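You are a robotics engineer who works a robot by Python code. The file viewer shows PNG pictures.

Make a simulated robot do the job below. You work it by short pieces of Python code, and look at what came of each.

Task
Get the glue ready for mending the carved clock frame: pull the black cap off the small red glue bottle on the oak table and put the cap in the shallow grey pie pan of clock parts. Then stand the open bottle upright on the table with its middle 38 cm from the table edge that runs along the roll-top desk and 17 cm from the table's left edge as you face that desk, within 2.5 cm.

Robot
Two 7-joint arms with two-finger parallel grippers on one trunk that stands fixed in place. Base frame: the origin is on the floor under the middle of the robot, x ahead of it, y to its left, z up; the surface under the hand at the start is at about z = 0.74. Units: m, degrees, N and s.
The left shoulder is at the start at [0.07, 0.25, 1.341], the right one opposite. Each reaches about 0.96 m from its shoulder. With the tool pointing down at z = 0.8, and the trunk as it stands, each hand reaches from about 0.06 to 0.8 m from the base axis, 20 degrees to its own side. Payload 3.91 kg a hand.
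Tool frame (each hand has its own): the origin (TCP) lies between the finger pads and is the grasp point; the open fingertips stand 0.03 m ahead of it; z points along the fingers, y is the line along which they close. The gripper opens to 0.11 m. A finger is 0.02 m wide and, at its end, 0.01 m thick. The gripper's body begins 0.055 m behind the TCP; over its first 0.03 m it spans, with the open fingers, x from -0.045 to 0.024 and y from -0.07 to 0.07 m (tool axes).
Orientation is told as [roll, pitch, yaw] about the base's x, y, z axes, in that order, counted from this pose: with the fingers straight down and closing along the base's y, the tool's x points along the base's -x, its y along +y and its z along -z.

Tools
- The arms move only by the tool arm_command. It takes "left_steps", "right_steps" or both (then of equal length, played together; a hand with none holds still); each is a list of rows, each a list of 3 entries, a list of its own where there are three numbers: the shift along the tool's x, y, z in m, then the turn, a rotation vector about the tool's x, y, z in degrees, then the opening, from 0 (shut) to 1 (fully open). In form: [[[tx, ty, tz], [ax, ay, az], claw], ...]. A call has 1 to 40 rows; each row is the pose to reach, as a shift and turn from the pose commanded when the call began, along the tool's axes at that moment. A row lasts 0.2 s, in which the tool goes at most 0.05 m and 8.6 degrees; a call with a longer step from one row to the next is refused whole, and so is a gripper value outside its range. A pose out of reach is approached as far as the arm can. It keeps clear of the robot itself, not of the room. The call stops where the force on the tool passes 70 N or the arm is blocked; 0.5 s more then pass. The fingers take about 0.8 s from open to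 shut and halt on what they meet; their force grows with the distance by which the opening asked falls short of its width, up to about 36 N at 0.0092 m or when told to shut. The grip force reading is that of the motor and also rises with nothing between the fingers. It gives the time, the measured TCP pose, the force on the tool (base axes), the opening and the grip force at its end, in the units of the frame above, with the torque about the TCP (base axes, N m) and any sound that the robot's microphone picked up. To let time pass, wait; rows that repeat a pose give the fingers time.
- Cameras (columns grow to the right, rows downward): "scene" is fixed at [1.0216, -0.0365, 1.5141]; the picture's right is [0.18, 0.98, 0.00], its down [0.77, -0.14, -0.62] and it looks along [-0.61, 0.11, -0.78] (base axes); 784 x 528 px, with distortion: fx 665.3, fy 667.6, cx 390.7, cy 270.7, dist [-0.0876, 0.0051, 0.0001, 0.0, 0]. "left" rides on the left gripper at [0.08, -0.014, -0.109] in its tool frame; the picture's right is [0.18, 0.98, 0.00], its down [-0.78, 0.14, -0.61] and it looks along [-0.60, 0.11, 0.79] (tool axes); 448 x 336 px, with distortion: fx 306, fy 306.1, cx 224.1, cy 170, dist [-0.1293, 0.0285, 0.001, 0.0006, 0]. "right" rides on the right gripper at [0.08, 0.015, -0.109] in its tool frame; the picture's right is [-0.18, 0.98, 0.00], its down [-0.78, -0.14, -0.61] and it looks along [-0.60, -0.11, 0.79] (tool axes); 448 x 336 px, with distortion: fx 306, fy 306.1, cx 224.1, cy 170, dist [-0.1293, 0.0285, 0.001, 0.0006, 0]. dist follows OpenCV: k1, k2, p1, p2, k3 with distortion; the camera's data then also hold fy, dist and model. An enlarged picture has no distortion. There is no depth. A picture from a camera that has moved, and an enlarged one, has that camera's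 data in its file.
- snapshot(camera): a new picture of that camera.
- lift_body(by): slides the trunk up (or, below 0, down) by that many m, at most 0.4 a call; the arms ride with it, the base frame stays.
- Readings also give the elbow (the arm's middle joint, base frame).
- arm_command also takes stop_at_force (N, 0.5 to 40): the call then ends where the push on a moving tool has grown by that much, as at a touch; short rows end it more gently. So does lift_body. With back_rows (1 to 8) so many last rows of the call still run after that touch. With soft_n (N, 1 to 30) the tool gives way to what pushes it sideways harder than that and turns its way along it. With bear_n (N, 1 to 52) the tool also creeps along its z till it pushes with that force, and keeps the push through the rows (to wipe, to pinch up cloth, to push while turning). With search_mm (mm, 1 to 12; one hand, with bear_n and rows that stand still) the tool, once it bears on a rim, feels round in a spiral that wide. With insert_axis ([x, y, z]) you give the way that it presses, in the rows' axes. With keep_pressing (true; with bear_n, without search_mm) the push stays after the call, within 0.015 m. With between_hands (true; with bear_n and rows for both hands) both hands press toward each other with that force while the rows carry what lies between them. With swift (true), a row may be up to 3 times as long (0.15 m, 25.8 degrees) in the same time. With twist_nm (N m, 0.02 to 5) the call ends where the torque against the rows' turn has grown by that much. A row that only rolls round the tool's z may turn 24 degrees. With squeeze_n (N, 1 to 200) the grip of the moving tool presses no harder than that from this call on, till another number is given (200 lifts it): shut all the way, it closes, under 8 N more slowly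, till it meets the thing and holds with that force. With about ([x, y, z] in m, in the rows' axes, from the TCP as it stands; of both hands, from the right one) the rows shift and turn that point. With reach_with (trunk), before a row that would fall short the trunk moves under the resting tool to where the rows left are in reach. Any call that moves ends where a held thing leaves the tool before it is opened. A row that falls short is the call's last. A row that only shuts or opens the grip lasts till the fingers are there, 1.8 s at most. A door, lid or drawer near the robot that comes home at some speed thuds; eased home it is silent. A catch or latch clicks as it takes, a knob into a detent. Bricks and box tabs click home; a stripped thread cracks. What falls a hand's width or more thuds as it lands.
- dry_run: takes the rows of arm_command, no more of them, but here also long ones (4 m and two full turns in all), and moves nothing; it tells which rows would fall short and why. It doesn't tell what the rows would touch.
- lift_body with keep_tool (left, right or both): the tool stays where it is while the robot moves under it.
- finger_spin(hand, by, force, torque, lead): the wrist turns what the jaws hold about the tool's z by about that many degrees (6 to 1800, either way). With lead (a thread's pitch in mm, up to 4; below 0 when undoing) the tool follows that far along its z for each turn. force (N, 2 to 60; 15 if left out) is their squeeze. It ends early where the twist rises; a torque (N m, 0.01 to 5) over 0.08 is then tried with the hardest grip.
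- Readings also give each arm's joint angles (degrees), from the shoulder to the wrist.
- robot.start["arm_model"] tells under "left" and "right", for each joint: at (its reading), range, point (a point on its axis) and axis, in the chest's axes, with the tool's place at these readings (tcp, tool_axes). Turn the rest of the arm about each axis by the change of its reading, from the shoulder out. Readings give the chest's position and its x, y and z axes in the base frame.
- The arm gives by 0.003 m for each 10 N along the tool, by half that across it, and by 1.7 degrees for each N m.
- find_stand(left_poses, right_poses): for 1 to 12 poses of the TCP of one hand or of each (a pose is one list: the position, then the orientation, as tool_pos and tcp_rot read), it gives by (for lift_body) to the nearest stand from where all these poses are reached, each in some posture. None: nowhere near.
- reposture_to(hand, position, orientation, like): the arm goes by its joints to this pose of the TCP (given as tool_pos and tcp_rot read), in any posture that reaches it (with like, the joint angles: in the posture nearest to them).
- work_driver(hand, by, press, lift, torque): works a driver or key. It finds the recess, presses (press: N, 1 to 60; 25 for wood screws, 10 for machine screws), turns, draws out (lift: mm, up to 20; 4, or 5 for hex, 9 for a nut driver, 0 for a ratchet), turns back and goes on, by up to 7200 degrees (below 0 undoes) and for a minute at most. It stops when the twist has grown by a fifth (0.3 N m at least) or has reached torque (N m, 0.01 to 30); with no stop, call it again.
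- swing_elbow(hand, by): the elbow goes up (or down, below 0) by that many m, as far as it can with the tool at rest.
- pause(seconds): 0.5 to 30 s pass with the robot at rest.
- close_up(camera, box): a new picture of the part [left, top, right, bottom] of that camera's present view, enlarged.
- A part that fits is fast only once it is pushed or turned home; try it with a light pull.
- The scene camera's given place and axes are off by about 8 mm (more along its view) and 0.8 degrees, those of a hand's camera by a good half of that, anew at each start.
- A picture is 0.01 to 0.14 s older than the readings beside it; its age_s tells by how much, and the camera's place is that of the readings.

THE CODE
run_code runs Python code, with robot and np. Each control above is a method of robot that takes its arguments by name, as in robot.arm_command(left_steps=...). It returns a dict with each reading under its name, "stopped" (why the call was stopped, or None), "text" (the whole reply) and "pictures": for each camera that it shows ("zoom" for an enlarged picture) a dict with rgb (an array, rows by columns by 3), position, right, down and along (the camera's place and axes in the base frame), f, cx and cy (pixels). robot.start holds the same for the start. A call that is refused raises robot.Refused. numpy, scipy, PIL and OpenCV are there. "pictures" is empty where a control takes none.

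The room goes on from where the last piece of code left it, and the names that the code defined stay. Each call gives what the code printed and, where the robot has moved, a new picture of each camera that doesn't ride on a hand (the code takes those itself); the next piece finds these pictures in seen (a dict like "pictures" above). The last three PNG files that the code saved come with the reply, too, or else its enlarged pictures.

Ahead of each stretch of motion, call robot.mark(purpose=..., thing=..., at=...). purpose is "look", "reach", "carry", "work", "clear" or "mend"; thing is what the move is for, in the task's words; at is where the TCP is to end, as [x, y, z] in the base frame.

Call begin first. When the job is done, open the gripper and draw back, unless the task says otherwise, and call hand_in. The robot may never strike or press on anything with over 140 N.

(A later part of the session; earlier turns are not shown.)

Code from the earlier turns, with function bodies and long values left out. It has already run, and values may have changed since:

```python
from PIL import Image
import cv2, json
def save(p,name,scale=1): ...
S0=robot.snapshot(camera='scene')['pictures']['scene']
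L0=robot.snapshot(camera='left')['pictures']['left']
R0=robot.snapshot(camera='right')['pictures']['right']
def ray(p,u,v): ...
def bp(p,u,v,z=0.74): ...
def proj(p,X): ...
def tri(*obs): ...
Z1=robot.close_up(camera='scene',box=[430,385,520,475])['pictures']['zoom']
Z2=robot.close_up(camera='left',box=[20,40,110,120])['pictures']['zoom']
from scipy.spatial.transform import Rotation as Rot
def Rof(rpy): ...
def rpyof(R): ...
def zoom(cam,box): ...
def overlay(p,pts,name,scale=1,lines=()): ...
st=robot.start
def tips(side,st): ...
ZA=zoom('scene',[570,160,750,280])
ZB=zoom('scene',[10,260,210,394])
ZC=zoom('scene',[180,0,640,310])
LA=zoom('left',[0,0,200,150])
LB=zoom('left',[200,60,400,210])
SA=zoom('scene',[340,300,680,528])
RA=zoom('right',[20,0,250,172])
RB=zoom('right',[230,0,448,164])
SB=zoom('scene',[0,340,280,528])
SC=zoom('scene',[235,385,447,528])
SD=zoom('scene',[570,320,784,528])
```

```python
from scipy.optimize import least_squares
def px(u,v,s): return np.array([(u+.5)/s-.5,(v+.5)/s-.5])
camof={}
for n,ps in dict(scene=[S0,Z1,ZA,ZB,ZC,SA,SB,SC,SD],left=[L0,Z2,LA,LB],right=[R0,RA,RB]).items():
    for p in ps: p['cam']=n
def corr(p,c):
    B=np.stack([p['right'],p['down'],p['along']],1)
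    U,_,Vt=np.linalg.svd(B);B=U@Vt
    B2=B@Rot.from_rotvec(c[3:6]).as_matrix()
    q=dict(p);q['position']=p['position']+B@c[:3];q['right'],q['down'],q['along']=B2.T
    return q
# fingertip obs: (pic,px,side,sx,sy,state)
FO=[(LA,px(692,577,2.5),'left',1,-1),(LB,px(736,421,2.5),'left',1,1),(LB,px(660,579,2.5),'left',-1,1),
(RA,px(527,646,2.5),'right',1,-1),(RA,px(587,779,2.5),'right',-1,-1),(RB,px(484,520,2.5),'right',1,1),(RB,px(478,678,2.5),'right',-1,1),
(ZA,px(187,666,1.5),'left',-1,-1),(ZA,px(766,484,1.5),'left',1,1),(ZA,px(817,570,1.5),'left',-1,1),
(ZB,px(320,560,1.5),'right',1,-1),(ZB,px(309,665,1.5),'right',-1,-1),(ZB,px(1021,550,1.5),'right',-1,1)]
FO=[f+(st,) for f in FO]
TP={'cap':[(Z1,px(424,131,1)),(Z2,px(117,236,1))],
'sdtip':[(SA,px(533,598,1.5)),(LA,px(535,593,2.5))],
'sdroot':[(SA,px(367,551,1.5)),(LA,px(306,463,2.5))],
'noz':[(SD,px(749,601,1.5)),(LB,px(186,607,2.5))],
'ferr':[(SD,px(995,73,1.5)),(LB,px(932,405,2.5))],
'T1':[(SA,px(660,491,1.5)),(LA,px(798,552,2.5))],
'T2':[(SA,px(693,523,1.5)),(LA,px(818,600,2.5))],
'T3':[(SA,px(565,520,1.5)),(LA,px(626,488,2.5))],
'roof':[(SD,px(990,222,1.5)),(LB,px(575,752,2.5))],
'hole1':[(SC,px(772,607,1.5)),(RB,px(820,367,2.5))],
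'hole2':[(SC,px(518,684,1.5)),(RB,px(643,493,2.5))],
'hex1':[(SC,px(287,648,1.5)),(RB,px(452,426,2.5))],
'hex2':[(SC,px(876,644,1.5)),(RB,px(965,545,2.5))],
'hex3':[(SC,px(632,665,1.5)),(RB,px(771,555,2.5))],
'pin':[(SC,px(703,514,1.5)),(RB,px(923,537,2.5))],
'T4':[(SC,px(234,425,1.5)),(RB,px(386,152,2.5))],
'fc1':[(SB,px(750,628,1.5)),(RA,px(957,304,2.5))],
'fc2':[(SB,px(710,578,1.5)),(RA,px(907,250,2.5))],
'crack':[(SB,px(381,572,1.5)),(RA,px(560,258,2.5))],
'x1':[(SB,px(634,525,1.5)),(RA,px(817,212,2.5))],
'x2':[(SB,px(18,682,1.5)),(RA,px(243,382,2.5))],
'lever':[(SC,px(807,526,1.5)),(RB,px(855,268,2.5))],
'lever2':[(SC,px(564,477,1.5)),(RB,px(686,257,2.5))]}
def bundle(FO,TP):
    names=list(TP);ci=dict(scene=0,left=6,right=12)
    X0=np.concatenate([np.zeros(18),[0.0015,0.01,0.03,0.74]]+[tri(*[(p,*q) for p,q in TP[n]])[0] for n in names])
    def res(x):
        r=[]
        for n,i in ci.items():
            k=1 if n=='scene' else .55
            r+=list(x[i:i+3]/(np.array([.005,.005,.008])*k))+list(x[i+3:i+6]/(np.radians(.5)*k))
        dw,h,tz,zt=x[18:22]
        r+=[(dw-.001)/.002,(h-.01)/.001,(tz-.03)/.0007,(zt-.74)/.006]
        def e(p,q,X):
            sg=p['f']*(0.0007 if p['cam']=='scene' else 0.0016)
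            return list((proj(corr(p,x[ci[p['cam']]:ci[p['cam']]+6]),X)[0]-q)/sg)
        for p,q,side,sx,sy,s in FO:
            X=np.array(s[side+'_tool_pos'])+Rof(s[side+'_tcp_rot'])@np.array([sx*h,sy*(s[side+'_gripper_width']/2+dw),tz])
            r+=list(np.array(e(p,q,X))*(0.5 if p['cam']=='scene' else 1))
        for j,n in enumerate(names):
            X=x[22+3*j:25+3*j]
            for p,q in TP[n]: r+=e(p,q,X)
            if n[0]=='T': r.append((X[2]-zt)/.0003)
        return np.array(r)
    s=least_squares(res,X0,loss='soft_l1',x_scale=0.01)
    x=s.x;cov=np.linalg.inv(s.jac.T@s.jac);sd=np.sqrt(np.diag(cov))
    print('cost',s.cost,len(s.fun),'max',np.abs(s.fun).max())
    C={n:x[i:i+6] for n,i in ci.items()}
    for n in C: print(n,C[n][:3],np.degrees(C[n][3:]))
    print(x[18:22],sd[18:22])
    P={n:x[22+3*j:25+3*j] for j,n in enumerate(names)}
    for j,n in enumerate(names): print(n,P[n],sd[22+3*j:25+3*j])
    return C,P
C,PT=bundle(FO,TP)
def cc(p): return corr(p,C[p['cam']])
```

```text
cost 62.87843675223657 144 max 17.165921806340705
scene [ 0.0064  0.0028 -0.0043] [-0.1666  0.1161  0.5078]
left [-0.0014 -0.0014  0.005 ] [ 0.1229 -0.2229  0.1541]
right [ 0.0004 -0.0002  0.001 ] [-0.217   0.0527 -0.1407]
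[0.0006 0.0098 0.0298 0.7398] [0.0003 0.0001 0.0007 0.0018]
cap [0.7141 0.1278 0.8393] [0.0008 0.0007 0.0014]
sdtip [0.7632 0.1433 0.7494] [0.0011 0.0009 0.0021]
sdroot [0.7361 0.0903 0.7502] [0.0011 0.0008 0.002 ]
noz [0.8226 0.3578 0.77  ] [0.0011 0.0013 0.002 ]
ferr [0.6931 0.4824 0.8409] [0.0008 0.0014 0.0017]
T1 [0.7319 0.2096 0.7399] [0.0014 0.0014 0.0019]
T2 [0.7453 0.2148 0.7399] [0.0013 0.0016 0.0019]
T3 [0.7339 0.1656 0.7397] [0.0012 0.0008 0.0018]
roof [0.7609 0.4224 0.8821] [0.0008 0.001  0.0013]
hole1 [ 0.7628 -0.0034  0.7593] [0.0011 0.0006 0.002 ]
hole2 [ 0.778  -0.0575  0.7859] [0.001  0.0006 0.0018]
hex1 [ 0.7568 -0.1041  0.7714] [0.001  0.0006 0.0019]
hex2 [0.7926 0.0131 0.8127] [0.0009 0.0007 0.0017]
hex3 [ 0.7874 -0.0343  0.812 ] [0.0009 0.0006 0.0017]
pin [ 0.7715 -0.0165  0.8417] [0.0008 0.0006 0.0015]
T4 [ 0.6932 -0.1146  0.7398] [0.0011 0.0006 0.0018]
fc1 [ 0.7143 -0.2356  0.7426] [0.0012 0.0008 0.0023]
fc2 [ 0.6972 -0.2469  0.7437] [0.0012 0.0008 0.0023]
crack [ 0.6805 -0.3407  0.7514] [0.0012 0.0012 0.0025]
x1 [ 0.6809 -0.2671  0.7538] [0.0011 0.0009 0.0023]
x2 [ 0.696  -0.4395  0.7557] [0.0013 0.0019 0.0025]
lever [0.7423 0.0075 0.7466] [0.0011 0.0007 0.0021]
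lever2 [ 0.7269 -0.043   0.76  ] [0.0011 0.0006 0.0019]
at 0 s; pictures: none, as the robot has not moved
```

```python
for n in TP: print(n,np.round(np.array(tri(*[(cc(p),*q) for p,q in TP[n]])[1])*1000,1),end='; ')
print()
for p,q,side,sx,sy,s in FO:
    X=np.array(s[side+'_tool_pos'])+Rof(s[side+'_tcp_rot'])@np.array([sx*.0098,sy*(s[side+'_gripper_width']/2+.0006),.0298])
    print(p['cam'],side,sx,sy,(proj(cc(p),X)[0]-q)/p['f']*np.linalg.norm(X-p['position'])*1000)
Z3=zoom('left',[28,52,92,104]);Z3['cam']='left'
save(Z3,'a.png',2.5);
im=Image.fromarray(Z1['rgb'][90:410,300:600].astype(np.uint8)).resize((900,960),Image.LANCZOS);im.save('b.png')
```

```text
cap [0. 0.]; sdtip [0.4 0.4]; sdroot [0.3 0.3]; noz [0.4 0.4]; ferr [0.1 0.1]; T1 [6.7 6.7]; T2 [5.4 5.4]; T3 [0.1 0.1]; roof [0. 0.]; hole1 [0.1 0.1]; hole2 [0.1 0.1]; hex1 [0.1 0.1]; hex2 [0.2 0.2]; hex3 [0. 0.]; pin [0.1 0.1]; T4 [0.1 0.1]; fc1 [0.2 0.2]; fc2 [0.2 0.2]; crack [0.3 0.3]; x1 [0.1 0.1]; x2 [1.2 1.2]; lever [0.1 0.1]; lever2 [0.1 0.1]; 
left left 1 -1 [ 0.0928 -0.1293]
left left 1 1 [-0.0629 -0.0013]
left left -1 1 [0.0046 0.2751]
right right 1 -1 [-0.0598  0.2996]
right right -1 -1 [-0.107 -0.022]
right right 1 1 [ 0.1922 -0.0247]
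right right -1 1 [-0.0159 -0.0945]
scene left -1 -1 [-0.0451  0.0682]
scene left 1 1 [-0.6051 -0.2114]
scene left -1 1 [-0.0303 -0.1399]
scene right 1 -1 [0.4486 0.0824]
scene right -1 -1 [-0.27    0.1616]
scene right -1 1 [-0.2131  0.4406]
at 0 s; pictures: a.png, b.png
```

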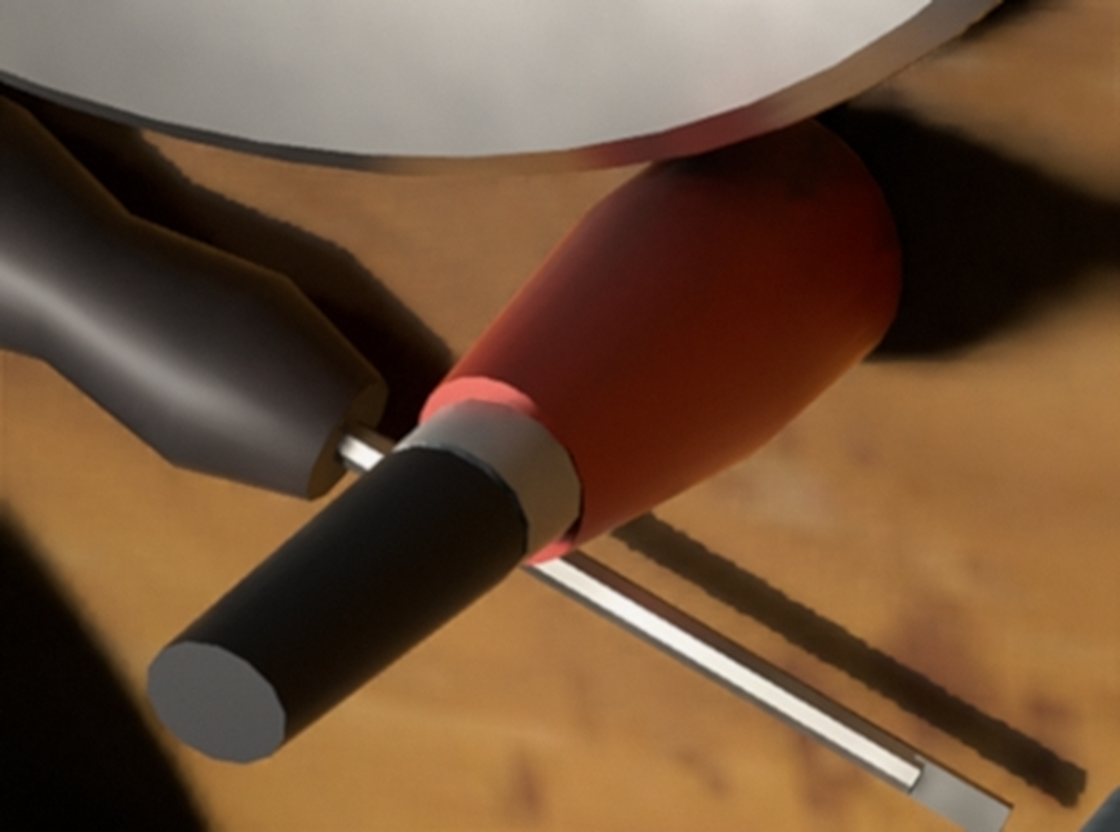

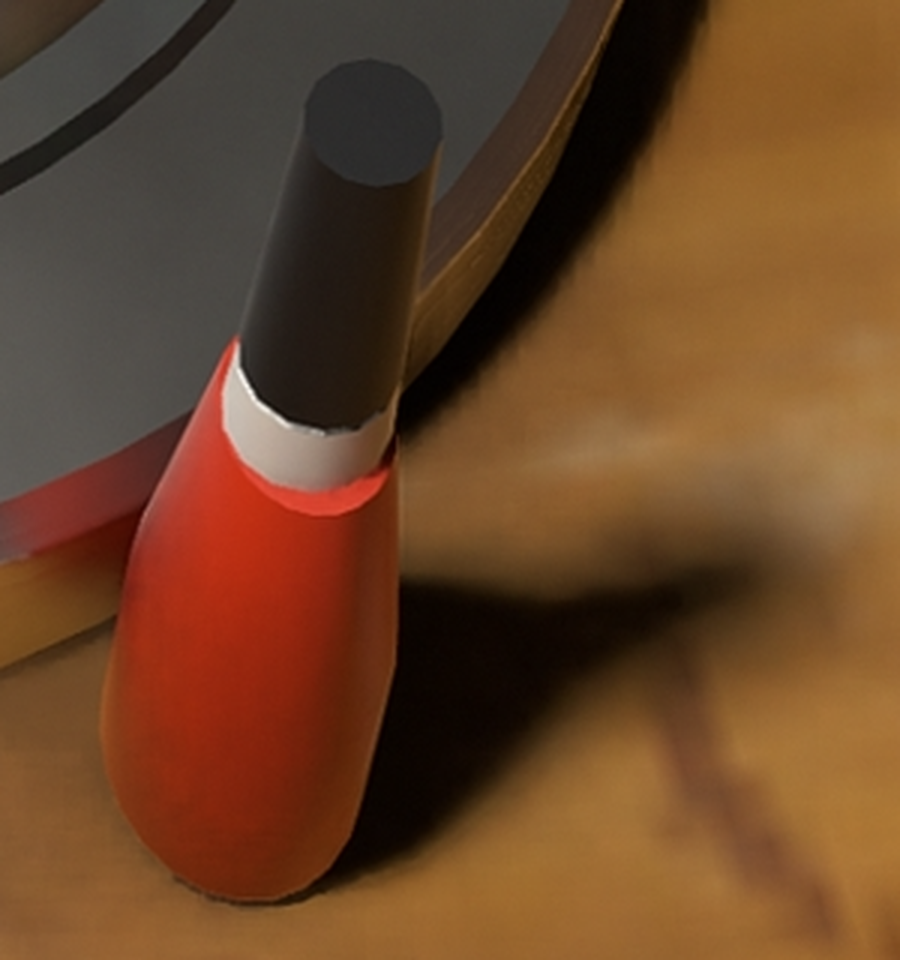

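```python
for k in ('T1','T2','x2'): TP.pop(k)
import io,contextlib
with contextlib.redirect_stdout(io.StringIO()): C,PT=bundle(FO,TP)
print(PT['cap'],PT['T3'],PT['T4'])
def z1(u,v): return px(u,v,3)+[300,90]
def fitell(obs,x0,circle=False,fixz=None):
    def r(x):
        z=x[2] if fixz is None else fixz
        P=np.array([bp(cc(p),*q,z) for p,q in obs])[:,:2]-x[:2]
        if circle: return np.hypot(*P.T)-x[3]
        c,s=np.cos(x[5]),np.sin(x[5]);u=P@[c,s];v=P@[-s,c]
        return (np.hypot(u/x[3],v/x[4])-1)*np.sqrt(x[3]*x[4])
    s=least_squares(r,x0,x_scale=.01);return s.x,np.abs(s.fun).max()
sh=[(Z3,px(u,v,2.5)) for u,v in [(420,420),(435,390),(470,377),(505,382),(535,403),(575,542),(550,560),(528,565)]]+[(Z1,z1(u,v)) for u,v in [(265,485),(295,508),(330,515),(365,503),(388,470),(232,343)]]
e,m=fitell(sh,[.714,.128,.80,.009,.006,0.1]);print('shoulder',e,np.degrees(e[5]),m)
cb=[(Z3,px(u,v,2.5)) for u,v in [(398,452),(440,447),(485,465),(515,495),(528,535)]]+[(Z1,z1(u,v)) for u,v in [(241,365),(258,400),(290,422),(325,431),(360,426),(390,405)]]
print('cap bottom',fitell(cb,[.714,.128,.80,.006],True))
ct=[(Z3,px(u,v,2.5)) for u,v in [(148,680),(190,642),(250,660),(286,715),(250,761),(180,742)]]+[(Z1,z1(u,v)) for u,v in [(305,110),(365,59),(430,88),(441,135),(380,186),(320,160)]]
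print('cap top',fitell(ct,[.714,.128,.84,.005],True))
# body silhouette
silL=[(420,418),(455,368),(520,290),(588,213),(650,166),(822,122),(860,160),(893,215),(901,280),(890,330),(865,360),(760,448),(660,505),(575,548)]
silS=[(232,345),(190,425),(143,515),(120,600),(101,705),(103,760),(125,820),(165,870),(215,897),(265,902),(310,885),(350,835),(375,750),(396,660),(399,560),(398,440)]
th=np.linspace(0,2*np.pi,49)
def rings(x):
    cx,cy,ang,k=x[:4];zs=[.74,x[4],x[5],e[2]];As=[x[6],x[7],x[8],e[3]]
    c,s=np.cos(ang),np.sin(ang)
    return [np.stack([cx+a*np.cos(th)*c-a*k*np.sin(th)*s,cy+a*np.cos(th)*s+a*k*np.sin(th)*c,z+0*th],1) for z,a in zip(zs,As)]
def rs(x):
    P=np.vstack(rings(x));r=[]
    for p,Q in ((Z3,[px(u,v,2.5) for u,v in silL]),(Z1,[z1(u,v) for u,v in silS])):
        h=cv2.convexHull(proj(cc(p),P).astype(np.float32));d=np.linalg.norm(P[0]-p['position'])
        r+=[cv2.pointPolygonTest(h,(float(q[0]),float(q[1])),True)/p['f']*d*1000 for q in Q]
    return np.array(r+[(x[4]-.75)*20,(x[5]-.77)*20,(x[0]-e[0])*1000,(x[1]-e[1])*1000])
s=least_squares(rs,[e[0],e[1],e[5],.7,.75,.772,.012,.014,.013],diff_step=None,x_scale=[.001,.001,.1,.1,.005,.005,.001,.001,.001],jac=lambda x:np.stack([(rs(x+d)-rs(x-d))/(2*d.sum()) for d in np.diag([1e-4,1e-4,.01,.005,3e-4,3e-4,1e-4,1e-4,1e-4])],1))
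print(s.x,np.degrees(s.x[2]),np.abs(s.fun).max());BX=s.x
overlay(cc(Z1),[],'a.png',1.5,rings(s.x));overlay(cc(Z3),[],'b.png',2,rings(s.x))
pan=[(SC,px(u,v,1.5)) for u,v in [(55,785),(140,590),(330,402),(610,322),(850,375),(1050,560),(1130,780)]]+[(RB,px(u,v,2.5)) for u,v in [(257,590),(330,380),(520,200),(780,122),(1000,205),(1072,400),(1020,570),(320,765)]]+[(LA,px(u,v,2.5)) for u,v in [(5,410),(140,550),(233,780)]]
print('pan rim',fitell(pan,[.8,-.04,.775,.12],True))
pf=[(SC,px(u,v,1.5)) for u,v in [(188,785),(290,590),(620,457),(850,525),(1020,780)]]+[(RB,px(u,v,2.5)) for u,v in [(700,195),(860,235),(937,380),(320,560),(400,350)]]
print('pan floor',fitell(pf,[.8,-.04,.745,.1],True))
lb=[(SA,px(u,v,1.5)) for u,v in [(93,250),(130,130),(260,65),(460,120),(533,250),(510,350),(330,451),(160,395)]]+[(LA,px(u,v,2.5)) for u,v in [(620,20),(600,190),(490,320),(330,360),(150,315),(5,225)]]
print('lamp base',fitell(lb,[.61,.1,.76,.08],True))
print('desk edge');
for p,q in [(SA,px(612,5,1.5)),(SA,px(760,420,1.5)),(SA,px(905,785,1.5)),(LA,px(997,10,2.5)),(LA,px(968,400,2.5)),(LA,px(942,820,2.5))]: print(bp(cc(p),*q))
print('near edge')
for u,v in [(386,637),(560,615),(740,587),(960,552)]: print(bp(cc(S0),*px(u,v,2)))
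print('shadow tip',bp(cc(Z1),*z1(800,545)),bp(cc(LA),*px(640,395,2.5)))
```

```text
[0.7141 0.128  0.8393] [0.734  0.1658 0.739 ] [ 0.6928 -0.1146  0.739 ]
shoulder [ 0.714   0.1282  0.7969  0.0076  0.0059 -0.0336] -1.9249606457826989 0.00041919415017489293
cap bottom (array([0.7141, 0.1281, 0.8047, 0.0053]), np.float64(0.0003563997741270839))
cap top (array([0.7141, 0.128 , 0.8394, 0.0045]), np.float64(0.00035572631599330076))
[ 0.7142  0.1281 -0.0886  0.8068  0.7427  0.7675  0.0108  0.0118  0.0114] -5.075441426057819 0.5275502444568692
pan rim (array([ 0.8055, -0.0473,  0.7665,  0.1107]), np.float64(0.0012315570842446472))
pan floor (array([ 0.8042, -0.0473,  0.7443,  0.0889]), np.float64(0.001638779287249828))
lamp base (array([0.6193, 0.096 , 0.7636, 0.0845]), np.float64(0.002081867467033885))
desk edge
[0.5174 0.2518 0.74  ]
[0.7103 0.2483 0.74  ]
[0.8453 0.2507 0.74  ]
[0.609  0.2538 0.74  ]
[0.695  0.2532 0.74  ]
[0.8243 0.2538 0.74  ]
near edge
[ 0.4593 -0.2128  0.74  ]
[ 0.4631 -0.0891  0.74  ]
[0.4627 0.0412 0.74  ]
[0.4615 0.2059 0.74  ]
shadow tip [0.7058 0.1726 0.74  ] [0.7081 0.1714 0.74  ]
at 0 s; pictures: a.png, b.png
```

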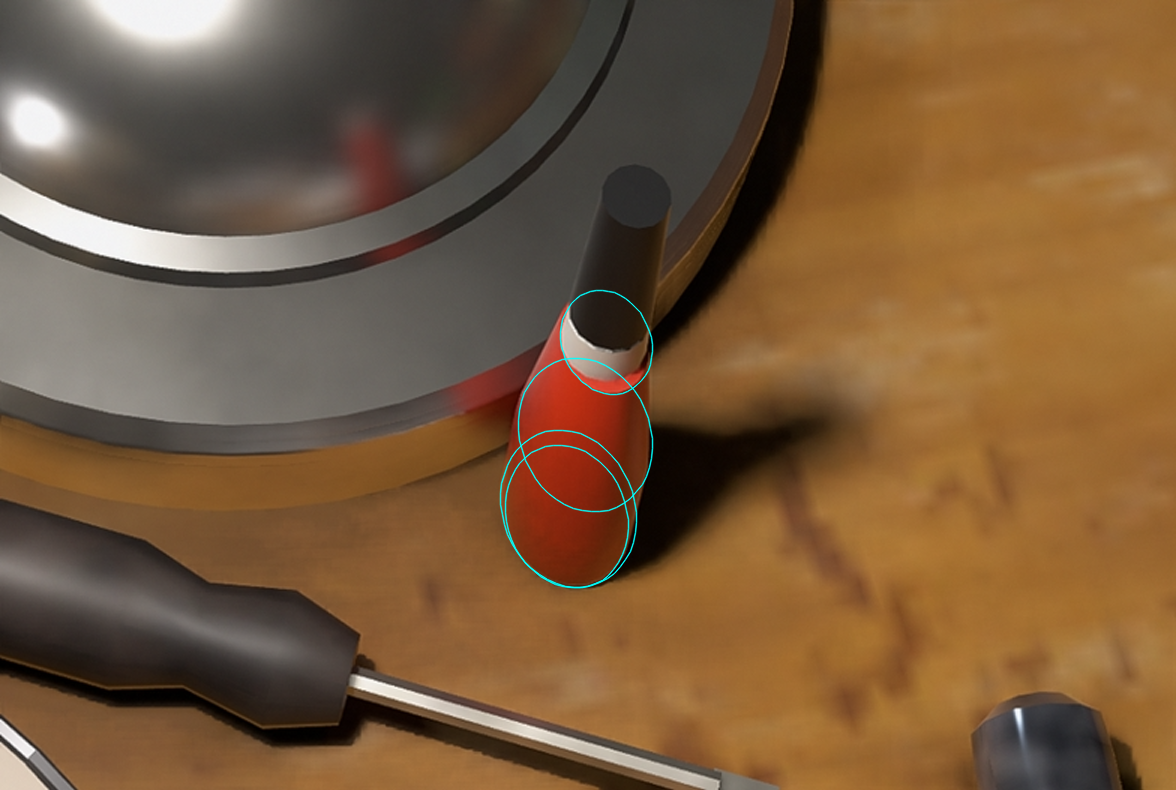

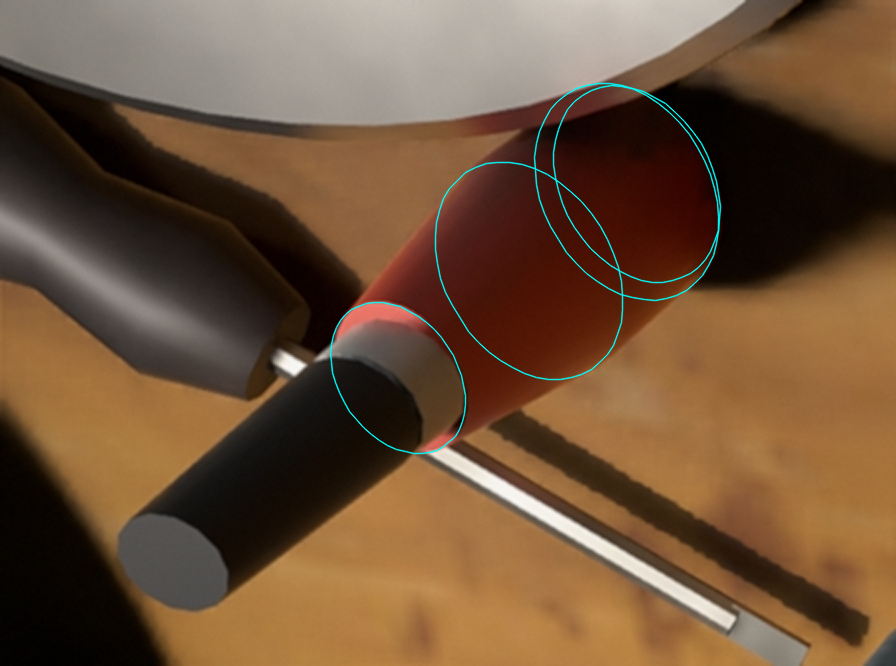

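```python
def zoom(cam,box):
    p=robot.close_up(camera=cam,box=box)['pictures']['zoom'];p['cam']=cam;return p
P1=zoom('scene',[335,5,466,93]);P2=zoom('scene',[375,265,506,353]);P3=zoom('scene',[570,185,784,350]);P4=zoom('left',[240,0,448,156])
print(P1['f'],P2['f'])
Image.fromarray(np.vstack([P1['rgb'],P2['rgb']]).astype(np.uint8)).save('a.png')
save(P3,'b.png',1.5);save(P4,'c.png',2.5)
```

```text
3865.9 3967.8
at 0 s; pictures: a.png, b.png, c.png
```

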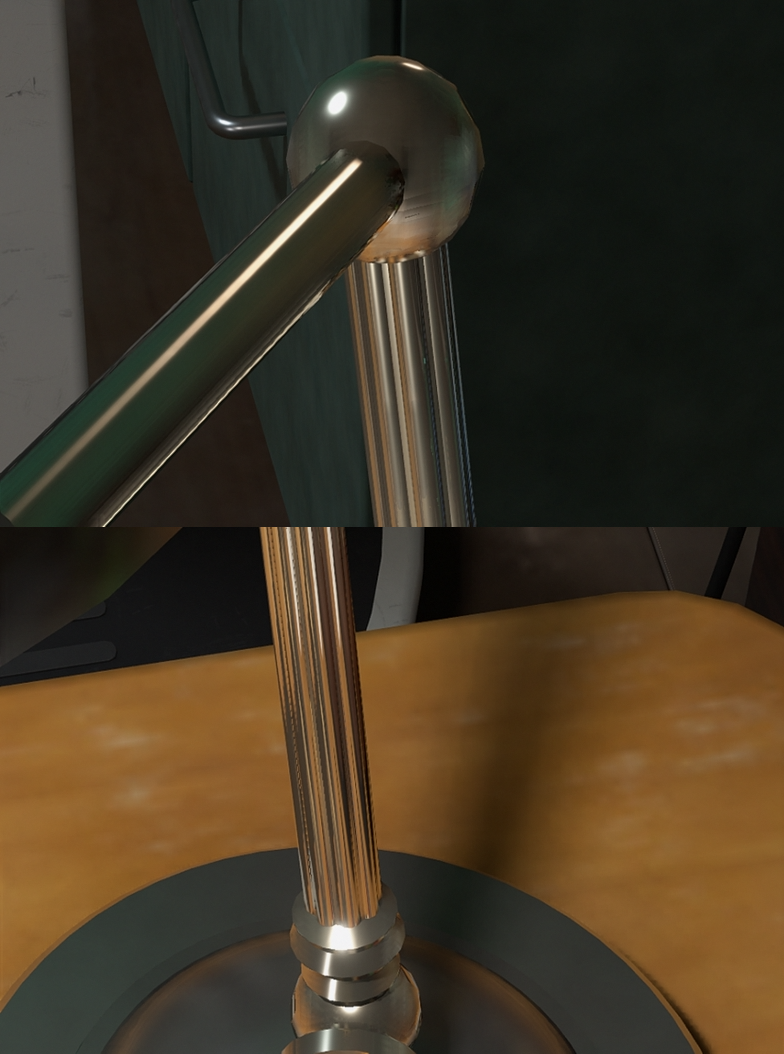

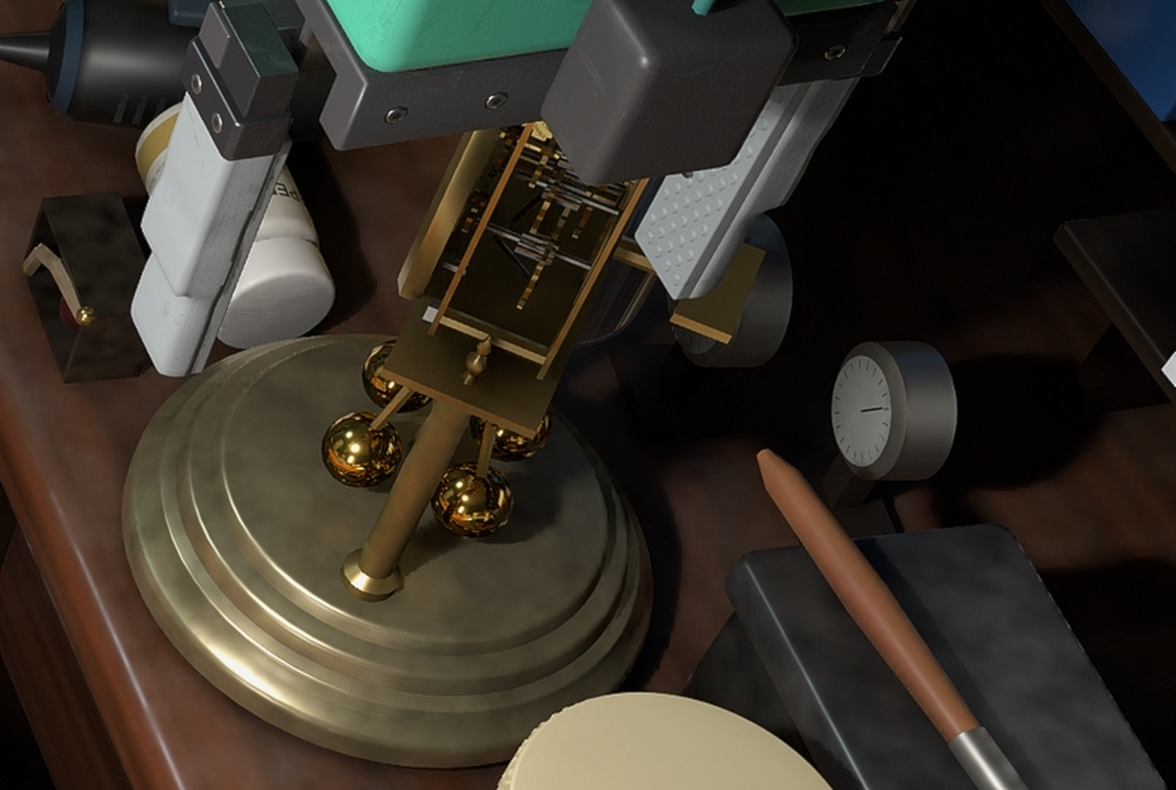

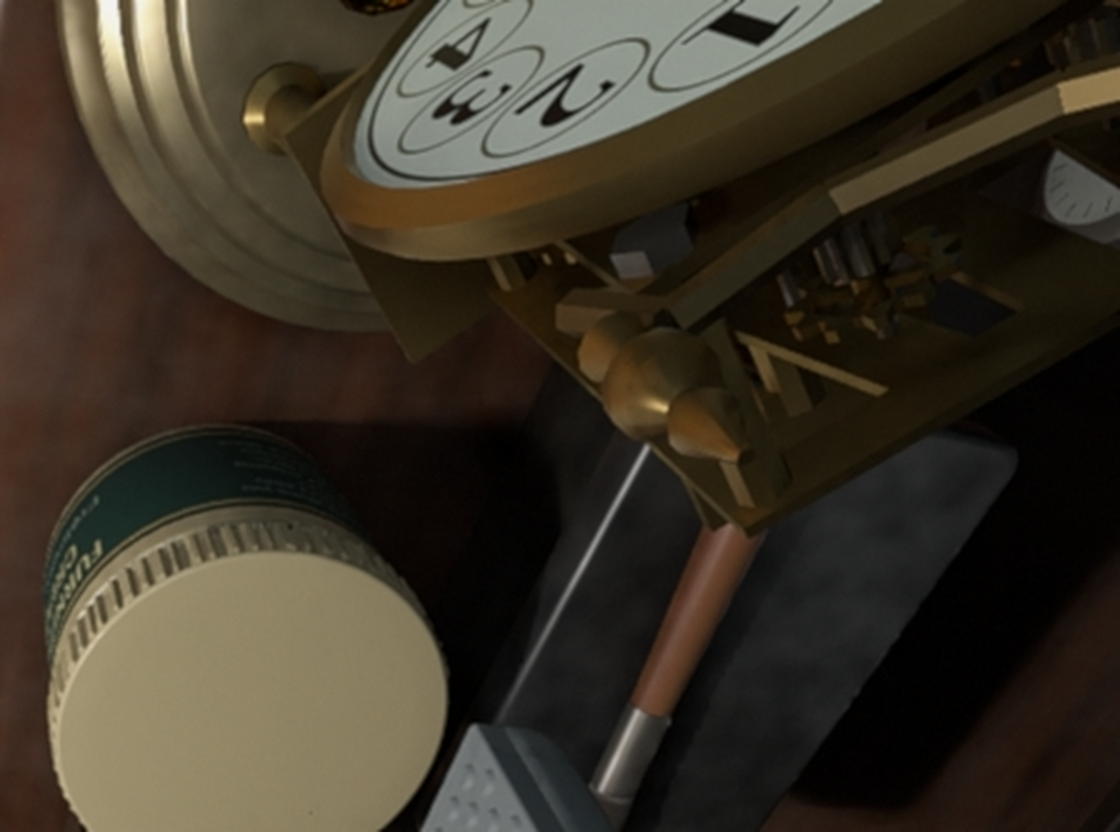

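```python
# post foot: above the lamp base centre
o,r=ray(cc(P2),357,1015-527)
for z in (.80,.81,.82,.83): print('ball',o+r*(z-o[2])/r[2])
light=np.array([.735,-.025,1.2])
for light in (np.array([.735,-.025,1.2]),np.array([.70,-.025,1.17]),np.array([.75,-.025,1.22])):
    s1=bp(cc(P2),490,860-527);s2=bp(cc(P2),532,630-527)
    n=np.cross(s1-light,s2-light)
    out=[]
    for p,u,v in ((P2,341,900-527),(P2,304,5),(P1,385,158)):
        o,r=ray(cc(p),u,v);out.append(o+r*((light-o)@n)/(r@n))
    print('post by shadow',out)
# by width
o,r=ray(cc(P2),341,900-527);al=cc(P2)['along'];X=o+r*(0.84-o[2])/r[2];d0=(X-o)@al;W=80/P2['f']*d0;print('foot',X,'dia',W)
for p,u,v,w in ((P2,304,5,85),(P1,425,520,99),(P1,399,275,103)):
    o,r=ray(cc(p),u,v);d=W*p['f']/w;print('post by width',o+r*d/(r@al))
print('clock pillar foot',tri((cc(P3),*px(373,577,1.5)),(cc(P4),*px(287,108,2.5))))
print('clock plate corner',tri((cc(P3),*px(381,371,1.5)),(cc(P4),*px(283,137,2.5))),tri((cc(P3),*px(535,430,1.5)),(cc(P4),*px(415,361,2.5))))
o,r=ray(cc(P4),*px(745,455,2.5))
for y in (.37,.38,.39): print('finial',o+r*(y-o[1])/r[1])
o,r=ray(cc(S0),317,207)
for z in (1.05,1.1,1.15,1.2): X=o+r*(z-o[2])/r[2];print('shade',X,107/665*((X-o)@al))
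print(robot.dry_run(left_steps=[[[-.05,-.05,.05],[0,0,0],1]]))
```

```text
ball [0.6038 0.1021 0.8   ]
ball [0.6097 0.1003 0.81  ]
ball [0.6156 0.0984 0.82  ]
ball [0.6215 0.0965 0.83  ]
post by shadow [array([0.6169, 0.0926, 0.8662]), array([0.5876, 0.0885, 0.9461]), array([0.5082, 0.0727, 1.1864])]
post by shadow [array([0.605 , 0.0962, 0.8475]), array([0.5665, 0.0943, 0.9188]), array([0.451 , 0.0842, 1.1502])]
post by shadow [array([0.6236, 0.0905, 0.8768]), array([0.5992, 0.0853, 0.9612]), array([0.5371, 0.0669, 1.2047])]
foot [0.6003 0.0976 0.84  ] dia 0.016235681167100356
post by width [0.5699 0.0934 0.9232]
post by width [0.5129 0.0789 1.1228]
post by width [0.5023 0.0763 1.162 ]
clock pillar foot (array([0.5976, 0.3732, 0.8071]), [0.00033041584697311125, 0.00033041584697302874])
clock plate corner (array([0.5903, 0.3522, 0.8947]), [0.00010021656466659982, 0.00010021656466664416]) (array([0.6163, 0.3819, 0.8956]), [5.990336567667713e-05, 5.990336567683528e-05])
finial [0.5911 0.37   1.0047]
finial [0.5955 0.38   0.9889]
finial [0.5998 0.39   0.9731]
shade [ 0.5777 -0.021   1.05  ] 0.10308842216730907
shade [ 0.626  -0.0222  1.1   ] 0.09201504298693892
shade [ 0.6743 -0.0233  1.15  ] 0.08094166380656885
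shade [ 0.7227 -0.0245  1.2   ] 0.0698682846261987
{'stopped': None, 'text': 'every row is in reach', 'every row is in reach': '', 'pictures': {}}
at 0 s; pictures: scene
```

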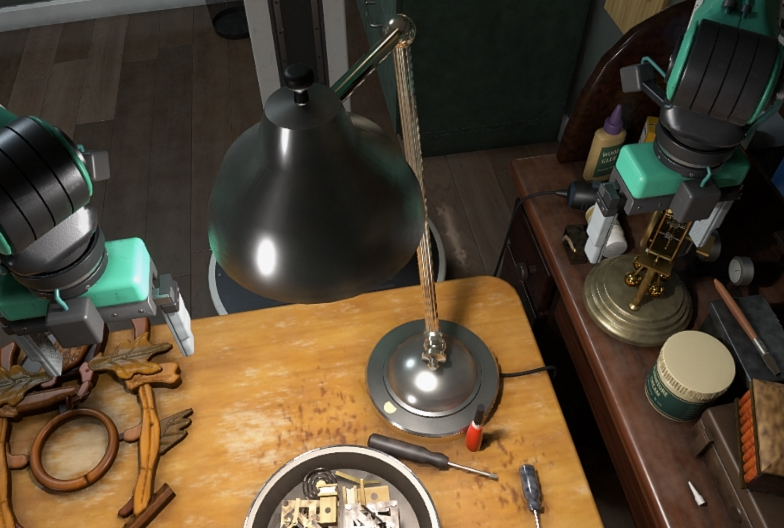

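```python
AM=robot.start['arm_model']
def fk(side,q,chest=None,axes=None):
    m=AM[side];chest=np.array(st['chest position'] if chest is None else chest);A=np.array(st['chest axes'] if axes is None else axes).T
    R=np.eye(3);t=np.zeros(3);pts=[];axs=[]
    for i in range(7):
        p=np.array(m['point'][i]);a=np.array(m['axis'][i]);a=a/np.linalg.norm(a)
        pts.append(R@p+t);axs.append(R@a)
        Ri=Rot.from_rotvec(a*np.radians(q[i]-m['at'][i])).as_matrix()
        t=R@(p-Ri@p)+t;R=R@Ri
    P=R@np.array(m['tcp'])+t;Rt=R@np.array(m['tool_axes']).T
    return chest+A@P,A@Rt,np.array(pts)@A.T+chest,np.array(axs)@A.T
for s_ in ('left','right'):
    P,R,pts,_=fk(s_,st[s_+'_joint angles']);print(P,rpyof(R),pts[3],st[s_+'_tool_pos'],st[s_+'_elbow'])
def ik(side,q,P,R,chest=None,it=60):
    q=np.array(q,float);rg=np.array(AM[side]['range'])
    for _ in range(it):
        p,r,pts,ax=fk(side,q,chest)
        e=np.r_[P+[0,0,.007]-p,Rot.from_matrix(R@r.T).as_rotvec()*.3]
        if np.linalg.norm(e)<2e-4: break
        J=np.vstack([np.cross(ax,p-pts).T,ax.T*.3])
        dq=J.T@np.linalg.solve(J@J.T+1e-4*np.eye(6),e)
        q=np.clip(q+np.degrees(np.clip(dq,-.15,.15)),rg[:,0]+2,rg[:,1]-2)
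    return q,np.linalg.norm(e)
from scipy.spatial.transform import Slerp
def segd(a,b,c,d,n=40):
    A=np.linspace(a,b,n);B=np.linspace(c,d,n);return np.sqrt(((A[:,None]-B[None])**2).sum(2)).min()
OB=dict(post=([.62,.096,.82],[.50,.075,1.185],.012),uarm=([.50,.075,1.185],[.68,-.02,1.23],.012),shade=([.67,-.023,1.17],[.70,-.023,1.22],.085),clock=([.565,.39,.8],[.565,.39,.98],.052))
def clear(side,q,chest=None):
    P,R,pts,_=fk(side,q,chest)
    caps=dict(up=(pts[1],pts[3],.055),fore=(pts[3],pts[5],.052),wr=(pts[5],P-R[:,2]*.1,.052),body=(P+R@[0,-.05,-.08],P+R@[0,.05,-.08],.033),cam=(P+R@[.08,0,-.115],P+R@[.08,0,-.115],.035))
    o={}
    for n,(c,d,r) in OB.items():
        o[n]=min((round(segd(a,b,c,d)-r-rr,3),k) for k,(a,b,rr) in caps.items())
    return {k:(float(v[0]),v[1]) for k,v in o.items()}
def follow(side,q,poses,chest=None,n=8,verbose=True):
    for P,R in poses:
        p,r,_,_=fk(side,q,chest);p=p-[0,0,.007];sl=Slerp([0,1],Rot.from_matrix([r,R]))
        for s in np.linspace(0,1,n+1)[1:]: q,e=ik(side,q,p+(P-p)*s,sl(s).as_matrix(),chest)
        if verbose: print(side,P,np.round(q),'err %.4f'%e,'elbow',fk(side,q,chest)[2][3],clear(side,q,chest))
    return q
def tcp(G,rpy,d): R=Rof(rpy);return np.array(G)-R[:,2]*d,R
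for dz in (0,-.1):
    ch=np.array(st['chest position'])+[0,0,dz];print('dz',dz)
    LP=[tcp([.7141,.128,.8175],[0,-25,-60],.025),tcp([.735,.11,.89],[0,-25,-60],.025),tcp([.735,.11,.94],[0,-25,-60],.025),tcp([.785,.037,.77],[0,-40,-60],.025)]
    follow('left',st['left_joint angles'],LP,ch)
    RP=[tcp([.70,-.10,.92],[0,50,-100],.018),tcp([.735,.11,.84],[0,55,-105],.018),tcp([.632,-.128,.768],[0,55,-105],.018)]
    follow('right',st['right_joint angles'],RP,ch)
pl=lambda L:[list(map(float,np.r_[P,rpyof(R)])) for P,R in L]
print(robot.find_stand(left_poses=pl(LP))['text']);print(robot.find_stand(right_poses=pl(RP))['text'])
```

```text
[0.6338 0.3134 1.0189] [ 0.0437 -0.1798  0.0139] [0.3253 0.5182 1.187 ] [0.6383, 0.3123, 1.0164] [0.3231, 0.519, 1.1901]
[ 0.6747 -0.2176  1.0303] [ 0.0201 -0.1599 -0.0393] [ 0.3864 -0.4499  1.1975] [0.6793, -0.2172, 1.028] [0.388, -0.4488, 1.2022]
dz 0
left [0.7088 0.1371 0.8402] [ 50.  24. -66.  62.  69. -56. -31.] err 0.0001 elbow [0.3622 0.3954 1.1077] {'post': (0.032, 'body'), 'uarm': (0.182, 'fore'), 'shade': (0.138, 'fore'), 'clock': (0.027, 'fore')}
left [0.7297 0.1191 0.9127] [ 56.  24. -66.  65.  69. -62. -27.] err 0.0001 elbow [0.3837 0.3932 1.1361] {'post': (0.062, 'body'), 'uarm': (0.152, 'fore'), 'shade': (0.089, 'fore'), 'clock': (0.064, 'fore')}
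left [0.7297 0.1191 0.9627] [ 59.  25. -65.  70.  70. -66. -24.] err 0.0000 elbow [0.3893 0.4055 1.1546] {'post': (0.078, 'body'), 'uarm': (0.136, 'fore'), 'shade': (0.072, 'wr'), 'clock': (0.088, 'fore')}
left [0.777  0.0509 0.7892] [ 52.   1. -54.  21.  86. -42. -68.] err 0.0001 elbow [0.3943 0.2418 1.1051] {'post': (0.044, 'fore'), 'uarm': (0.127, 'fore'), 'shade': (0.14, 'fore'), 'clock': (0.091, 'fore')}
right [ 0.6976 -0.1136  0.9316] [ 42.  23. -42.  67.  86. -65. 114.] err 0.0001 elbow [ 0.3289 -0.3959  1.0716] {'post': (0.217, 'body'), 'uarm': (0.156, 'cam'), 'shade': (0.041, 'cam'), 'clock': (0.475, 'body')}
right [0.7312 0.0958 0.8503] [ 47.  -5. -43.  33.  84. -48. 102.] err 0.0001 elbow [ 0.3712 -0.2037  1.0801] {'post': (0.039, 'body'), 'uarm': (0.178, 'fore'), 'shade': (0.059, 'fore'), 'clock': (0.274, 'body')}
right [ 0.6282 -0.1422  0.7783] [ 26.  22. -37.  61.  92. -54.  95.] err 0.0000 elbow [ 0.25   -0.3903  1.011 ] {'post': (0.234, 'cam'), 'uarm': (0.312, 'cam'), 'shade': (0.188, 'cam'), 'clock': (0.494, 'cam')}
dz -0.1
left [0.7088 0.1371 0.8402] [ 55.  28. -64.  74.  68. -65. -23.] err 0.0000 elbow [0.37   0.425  1.0403] {'post': (0.032, 'body'), 'uarm': (0.198, 'fore'), 'shade': (0.138, 'fore'), 'clock': (-0.004, 'fore')}
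left [0.7297 0.1191 0.9127] [ 61.  26. -63.  74.  70. -71. -21.] err 0.0001 elbow [0.3949 0.4124 1.0709] {'post': (0.062, 'body'), 'uarm': (0.157, 'fore'), 'shade': (0.089, 'fore'), 'clock': (0.027, 'fore')}
left [0.7297 0.1191 0.9627] [ 64.  27. -61.  76.  72. -76. -19.] err 0.0000 elbow [0.4023 0.4173 1.0914] {'post': (0.078, 'body'), 'uarm': (0.136, 'fore'), 'shade': (0.072, 'wr'), 'clock': (0.049, 'fore')}
left [0.777  0.0509 0.7892] [ 53.  13. -58.  49.  75. -48. -42.] err 0.0000 elbow [0.3912 0.3211 1.0115] {'post': (0.053, 'body'), 'uarm': (0.206, 'fore'), 'shade': (0.157, 'fore'), 'clock': (0.036, 'fore')}
right [ 0.6976 -0.1136  0.9316] [ 46.  26. -40.  77.  86. -70. 125.] err 0.0001 elbow [ 0.3434 -0.4166  0.9995] {'post': (0.217, 'body'), 'uarm': (0.156, 'cam'), 'shade': (0.041, 'cam'), 'clock': (0.475, 'body')}
right [0.7312 0.0958 0.8503] [ 48.   2. -46.  53.  77. -52. 123.] err 0.0000 elbow [ 0.3766 -0.2504  0.9823] {'post': (0.039, 'body'), 'uarm': (0.2, 'fore'), 'shade': (0.07, 'fore'), 'clock': (0.274, 'body')}
right [ 0.6282 -0.1422  0.7783] [ 28.  29. -38.  78.  88. -56. 112.] err 0.0000 elbow [ 0.248  -0.4351  0.9328] {'post': (0.234, 'cam'), 'uarm': (0.312, 'cam'), 'shade': (0.188, 'cam'), 'clock': (0.494, 'cam')}
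by: -0.3
by: -0.3
at 0 s; pictures: scene
```

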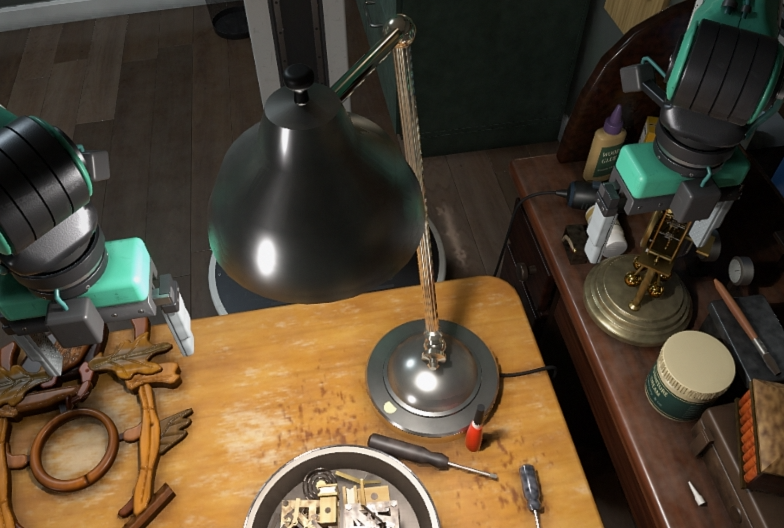

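```python
cur=dict(st)
def pose(side): return np.array(cur[side+'_tool_pos'],float),Rof(cur[side+'_tcp_rot'])
def rows_abs(side,L,base=None):
    P0,R0_=base or pose(side)
    return [[list(map(float,R0_.T@(np.array(P)-P0))),list(map(float,Rot.from_matrix(R0_.T@R).as_rotvec(degrees=True))),float(g)] for P,R,g in L]
def dry(side,L): return robot.dry_run(**{side+'_steps':rows_abs(side,[(P,R,.5) for P,R in L])})['text']
print(dry('left',LP));print(dry('right',RP))
for x in LP: print(robot.find_stand(left_poses=pl([x]))['text'])
for x in RP: print(robot.find_stand(right_poses=pl([x]))['text'])
for G in ([.785,.037,.77],[.765,.03,.775],[.735,0,.77]):
  for t,ps in ((25,-60),(40,-60),(40,-50),(35,-40),(45,-45)):
    print(G,t,ps,dry('left',LP[:3]+[tcp(G,[0,-t,ps],.025)]))
```

```text
every row is in reach
every row is in reach
by: -0.2
by: -0.2
by: -0.2
by: -0.4
by: -0.2
by: -0.3
by: -0.2
[0.785, 0.037, 0.77] 25 -60 left hand would fall short: row 4 (row 4: the arm is stretched; short by 0.011 m and 0.0 degrees; the last pose is in reach with the trunk moved by -0.05 m; with reach_with the robot looks for a place from which the rows are in reach)
[0.785, 0.037, 0.77] 40 -60 every row is in reach
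[0.785, 0.037, 0.77] 40 -50 every row is in reach
[0.785, 0.037, 0.77] 35 -40 every row is in reach
[0.785, 0.037, 0.77] 45 -45 every row is in reach
[0.765, 0.03, 0.775] 25 -60 every row is in reach
[0.765, 0.03, 0.775] 40 -60 every row is in reach
[0.765, 0.03, 0.775] 40 -50 every row is in reach
[0.765, 0.03, 0.775] 35 -40 every row is in reach
[0.765, 0.03, 0.775] 45 -45 every row is in reach
[0.735, 0, 0.77] 25 -60 every row is in reach
[0.735, 0, 0.77] 40 -60 every row is in reach
[0.735, 0, 0.77] 40 -50 every row is in reach
[0.735, 0, 0.77] 35 -40 every row is in reach
[0.735, 0, 0.77] 45 -45 every row is in reach
at 0 s; pictures: scene
```

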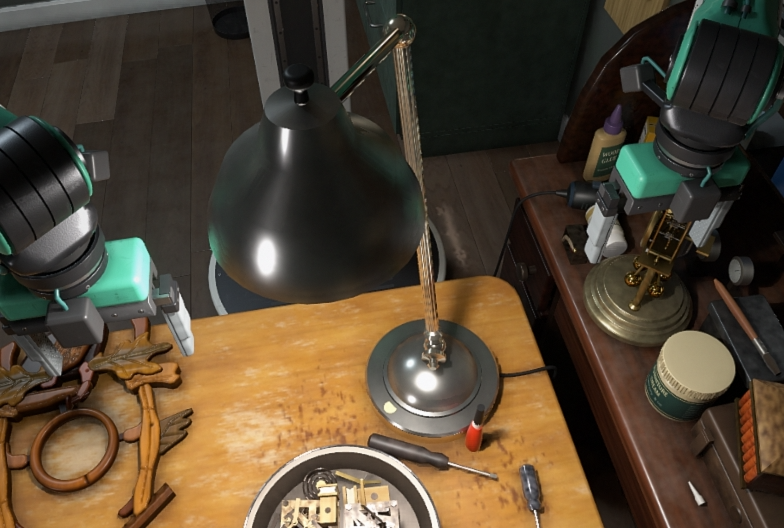

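```python
from math import comb
def bez(ctrl,s):
    n=len(ctrl)-1;return sum(comb(n,i)*s**i*(1-s)**(n-i)*np.array(c,float) for i,c in enumerate(ctrl))
def ease(n):
    t=np.arange(1,n+1)/n;return 3*t**2-2*t**3
def path(ctrl,Ra,Rb,ga,gb,n,rspan=(0,1),gspan=(0,1)):
    sl=Slerp([0,1],Rot.from_matrix([Ra,Rb]));f=lambda s,sp:float(np.clip((s-sp[0])/(sp[1]-sp[0]),0,1))
    return [(bez(ctrl,s),sl(f(s,rspan)).as_matrix(),ga+(gb-ga)*f(s,gspan)) for s in ease(n)]
cmd={s_:pose(s_) for s_ in ('left','right')}
def go(left=None,right=None,**kw):
    a={}
    if left: a['left_steps']=rows_abs('left',left,cmd['left'])
    if right: a['right_steps']=rows_abs('right',right,cmd['right'])
    r=robot.arm_command(**a,**kw);cur.update({k:v for k,v in r.items() if k!='pictures'})
    for s_,L in (('left',left),('right',right)):
        if L: cmd[s_]=(np.array(L[-1][0]),L[-1][1]) if not r['stopped'] else pose(s_)
    print(r['text']);return r
def check(side,L):
    q=cur[side+'_joint angles'];ch=cur['chest position'];w={}
    for P,R,g in L:
        q,e=ik(side,q,P+[-.0045,0,-.0045],R,ch)
        for k,v in clear(side,q,ch).items(): w[k]=min(w.get(k,(9,'')),v)
    print(side,np.round(q),fk(side,q,ch)[2][3],w)
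G=np.array([.7141,.128,.8175]);LR=[0,-24,-60]
PG,RG=tcp(G,LR,.025)
Ppre=PG+np.array([-.004,.007,.045])
P0,R0l=pose('left')
Lp=path([P0,P0+[.045,-.09,0],Ppre+[-.008,.016,.07],Ppre],R0l,RG,1,.33,14,gspan=(0,.7))
check('left',Lp)
robot.mark(purpose='reach',thing='black cap of the small red glue bottle',at=list(map(float,PG)))
r=go(left=Lp)
def snap(cam):
    p=robot.snapshot(camera=cam)['pictures'][cam];p['cam']=cam;return p
L1=snap('left');st1=dict(cur)
print(Ppre,clear('left',cur['left_joint angles'],cur['chest position']))
overlay(cc(L1),[PT['cap']],'a.png',2.5,tips('left',cur))
```

```text
left [ 52.  27. -65.  70.  67. -61. -26.] [0.3601 0.4176 1.1203] {'post': (0.041, 'body'), 'uarm': (0.142, 'fore'), 'shade': (0.103, 'wr'), 'clock': (0.04, 'fore')}
time_s: 4.0
left_tool_pos: [0.703, 0.1449, 0.887]
left_tcp_rot: [0.0, -23.9, -60.2]
left_wrist_force: [-0.4, 0.1, 0.5]
left_torque: [0.03, 0.01, 0.01]
left_gripper_width: 0.0365
left_finger_force: 0.0
left_joint angles: [51.4, 27.6, -65.1, 70.3, 67.1, -60.9, -26.3]
left_elbow: [0.3584, 0.4187, 1.1197]
right_tool_pos: [0.679, -0.2182, 1.0284]
right_tcp_rot: [0.0, 0.2, 0.0]
right_wrist_force: [0.5, -0.1, -0.1]
right_torque: [-0.02, -0.02, 0.01]
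right_gripper_width: 0.1098
right_finger_force: 0.0
right_joint angles: [64.4, 32.6, -66.3, 79.8, 67.2, -94.6, 41.7]
right_elbow: [0.388, -0.4488, 1.2022]
left joints allow a turn about the tool's z of: [150.0, -230.0]
trunk travel left (down, up): [-0.776, 0.164]
chest position: [0.0054, -0.0004, 1.3407]
chest axes: [[1.0, 0.0, -0.0045], [0.0, 1.0, 0.0002], [0.0045, -0.0002, 1.0]]
[0.705  0.1438 0.8853] {'post': (0.04, 'body'), 'uarm': (0.166, 'fore'), 'shade': (0.119, 'fore'), 'clock': (0.042, 'fore')}
at 4 s; pictures: scene, a.png
```

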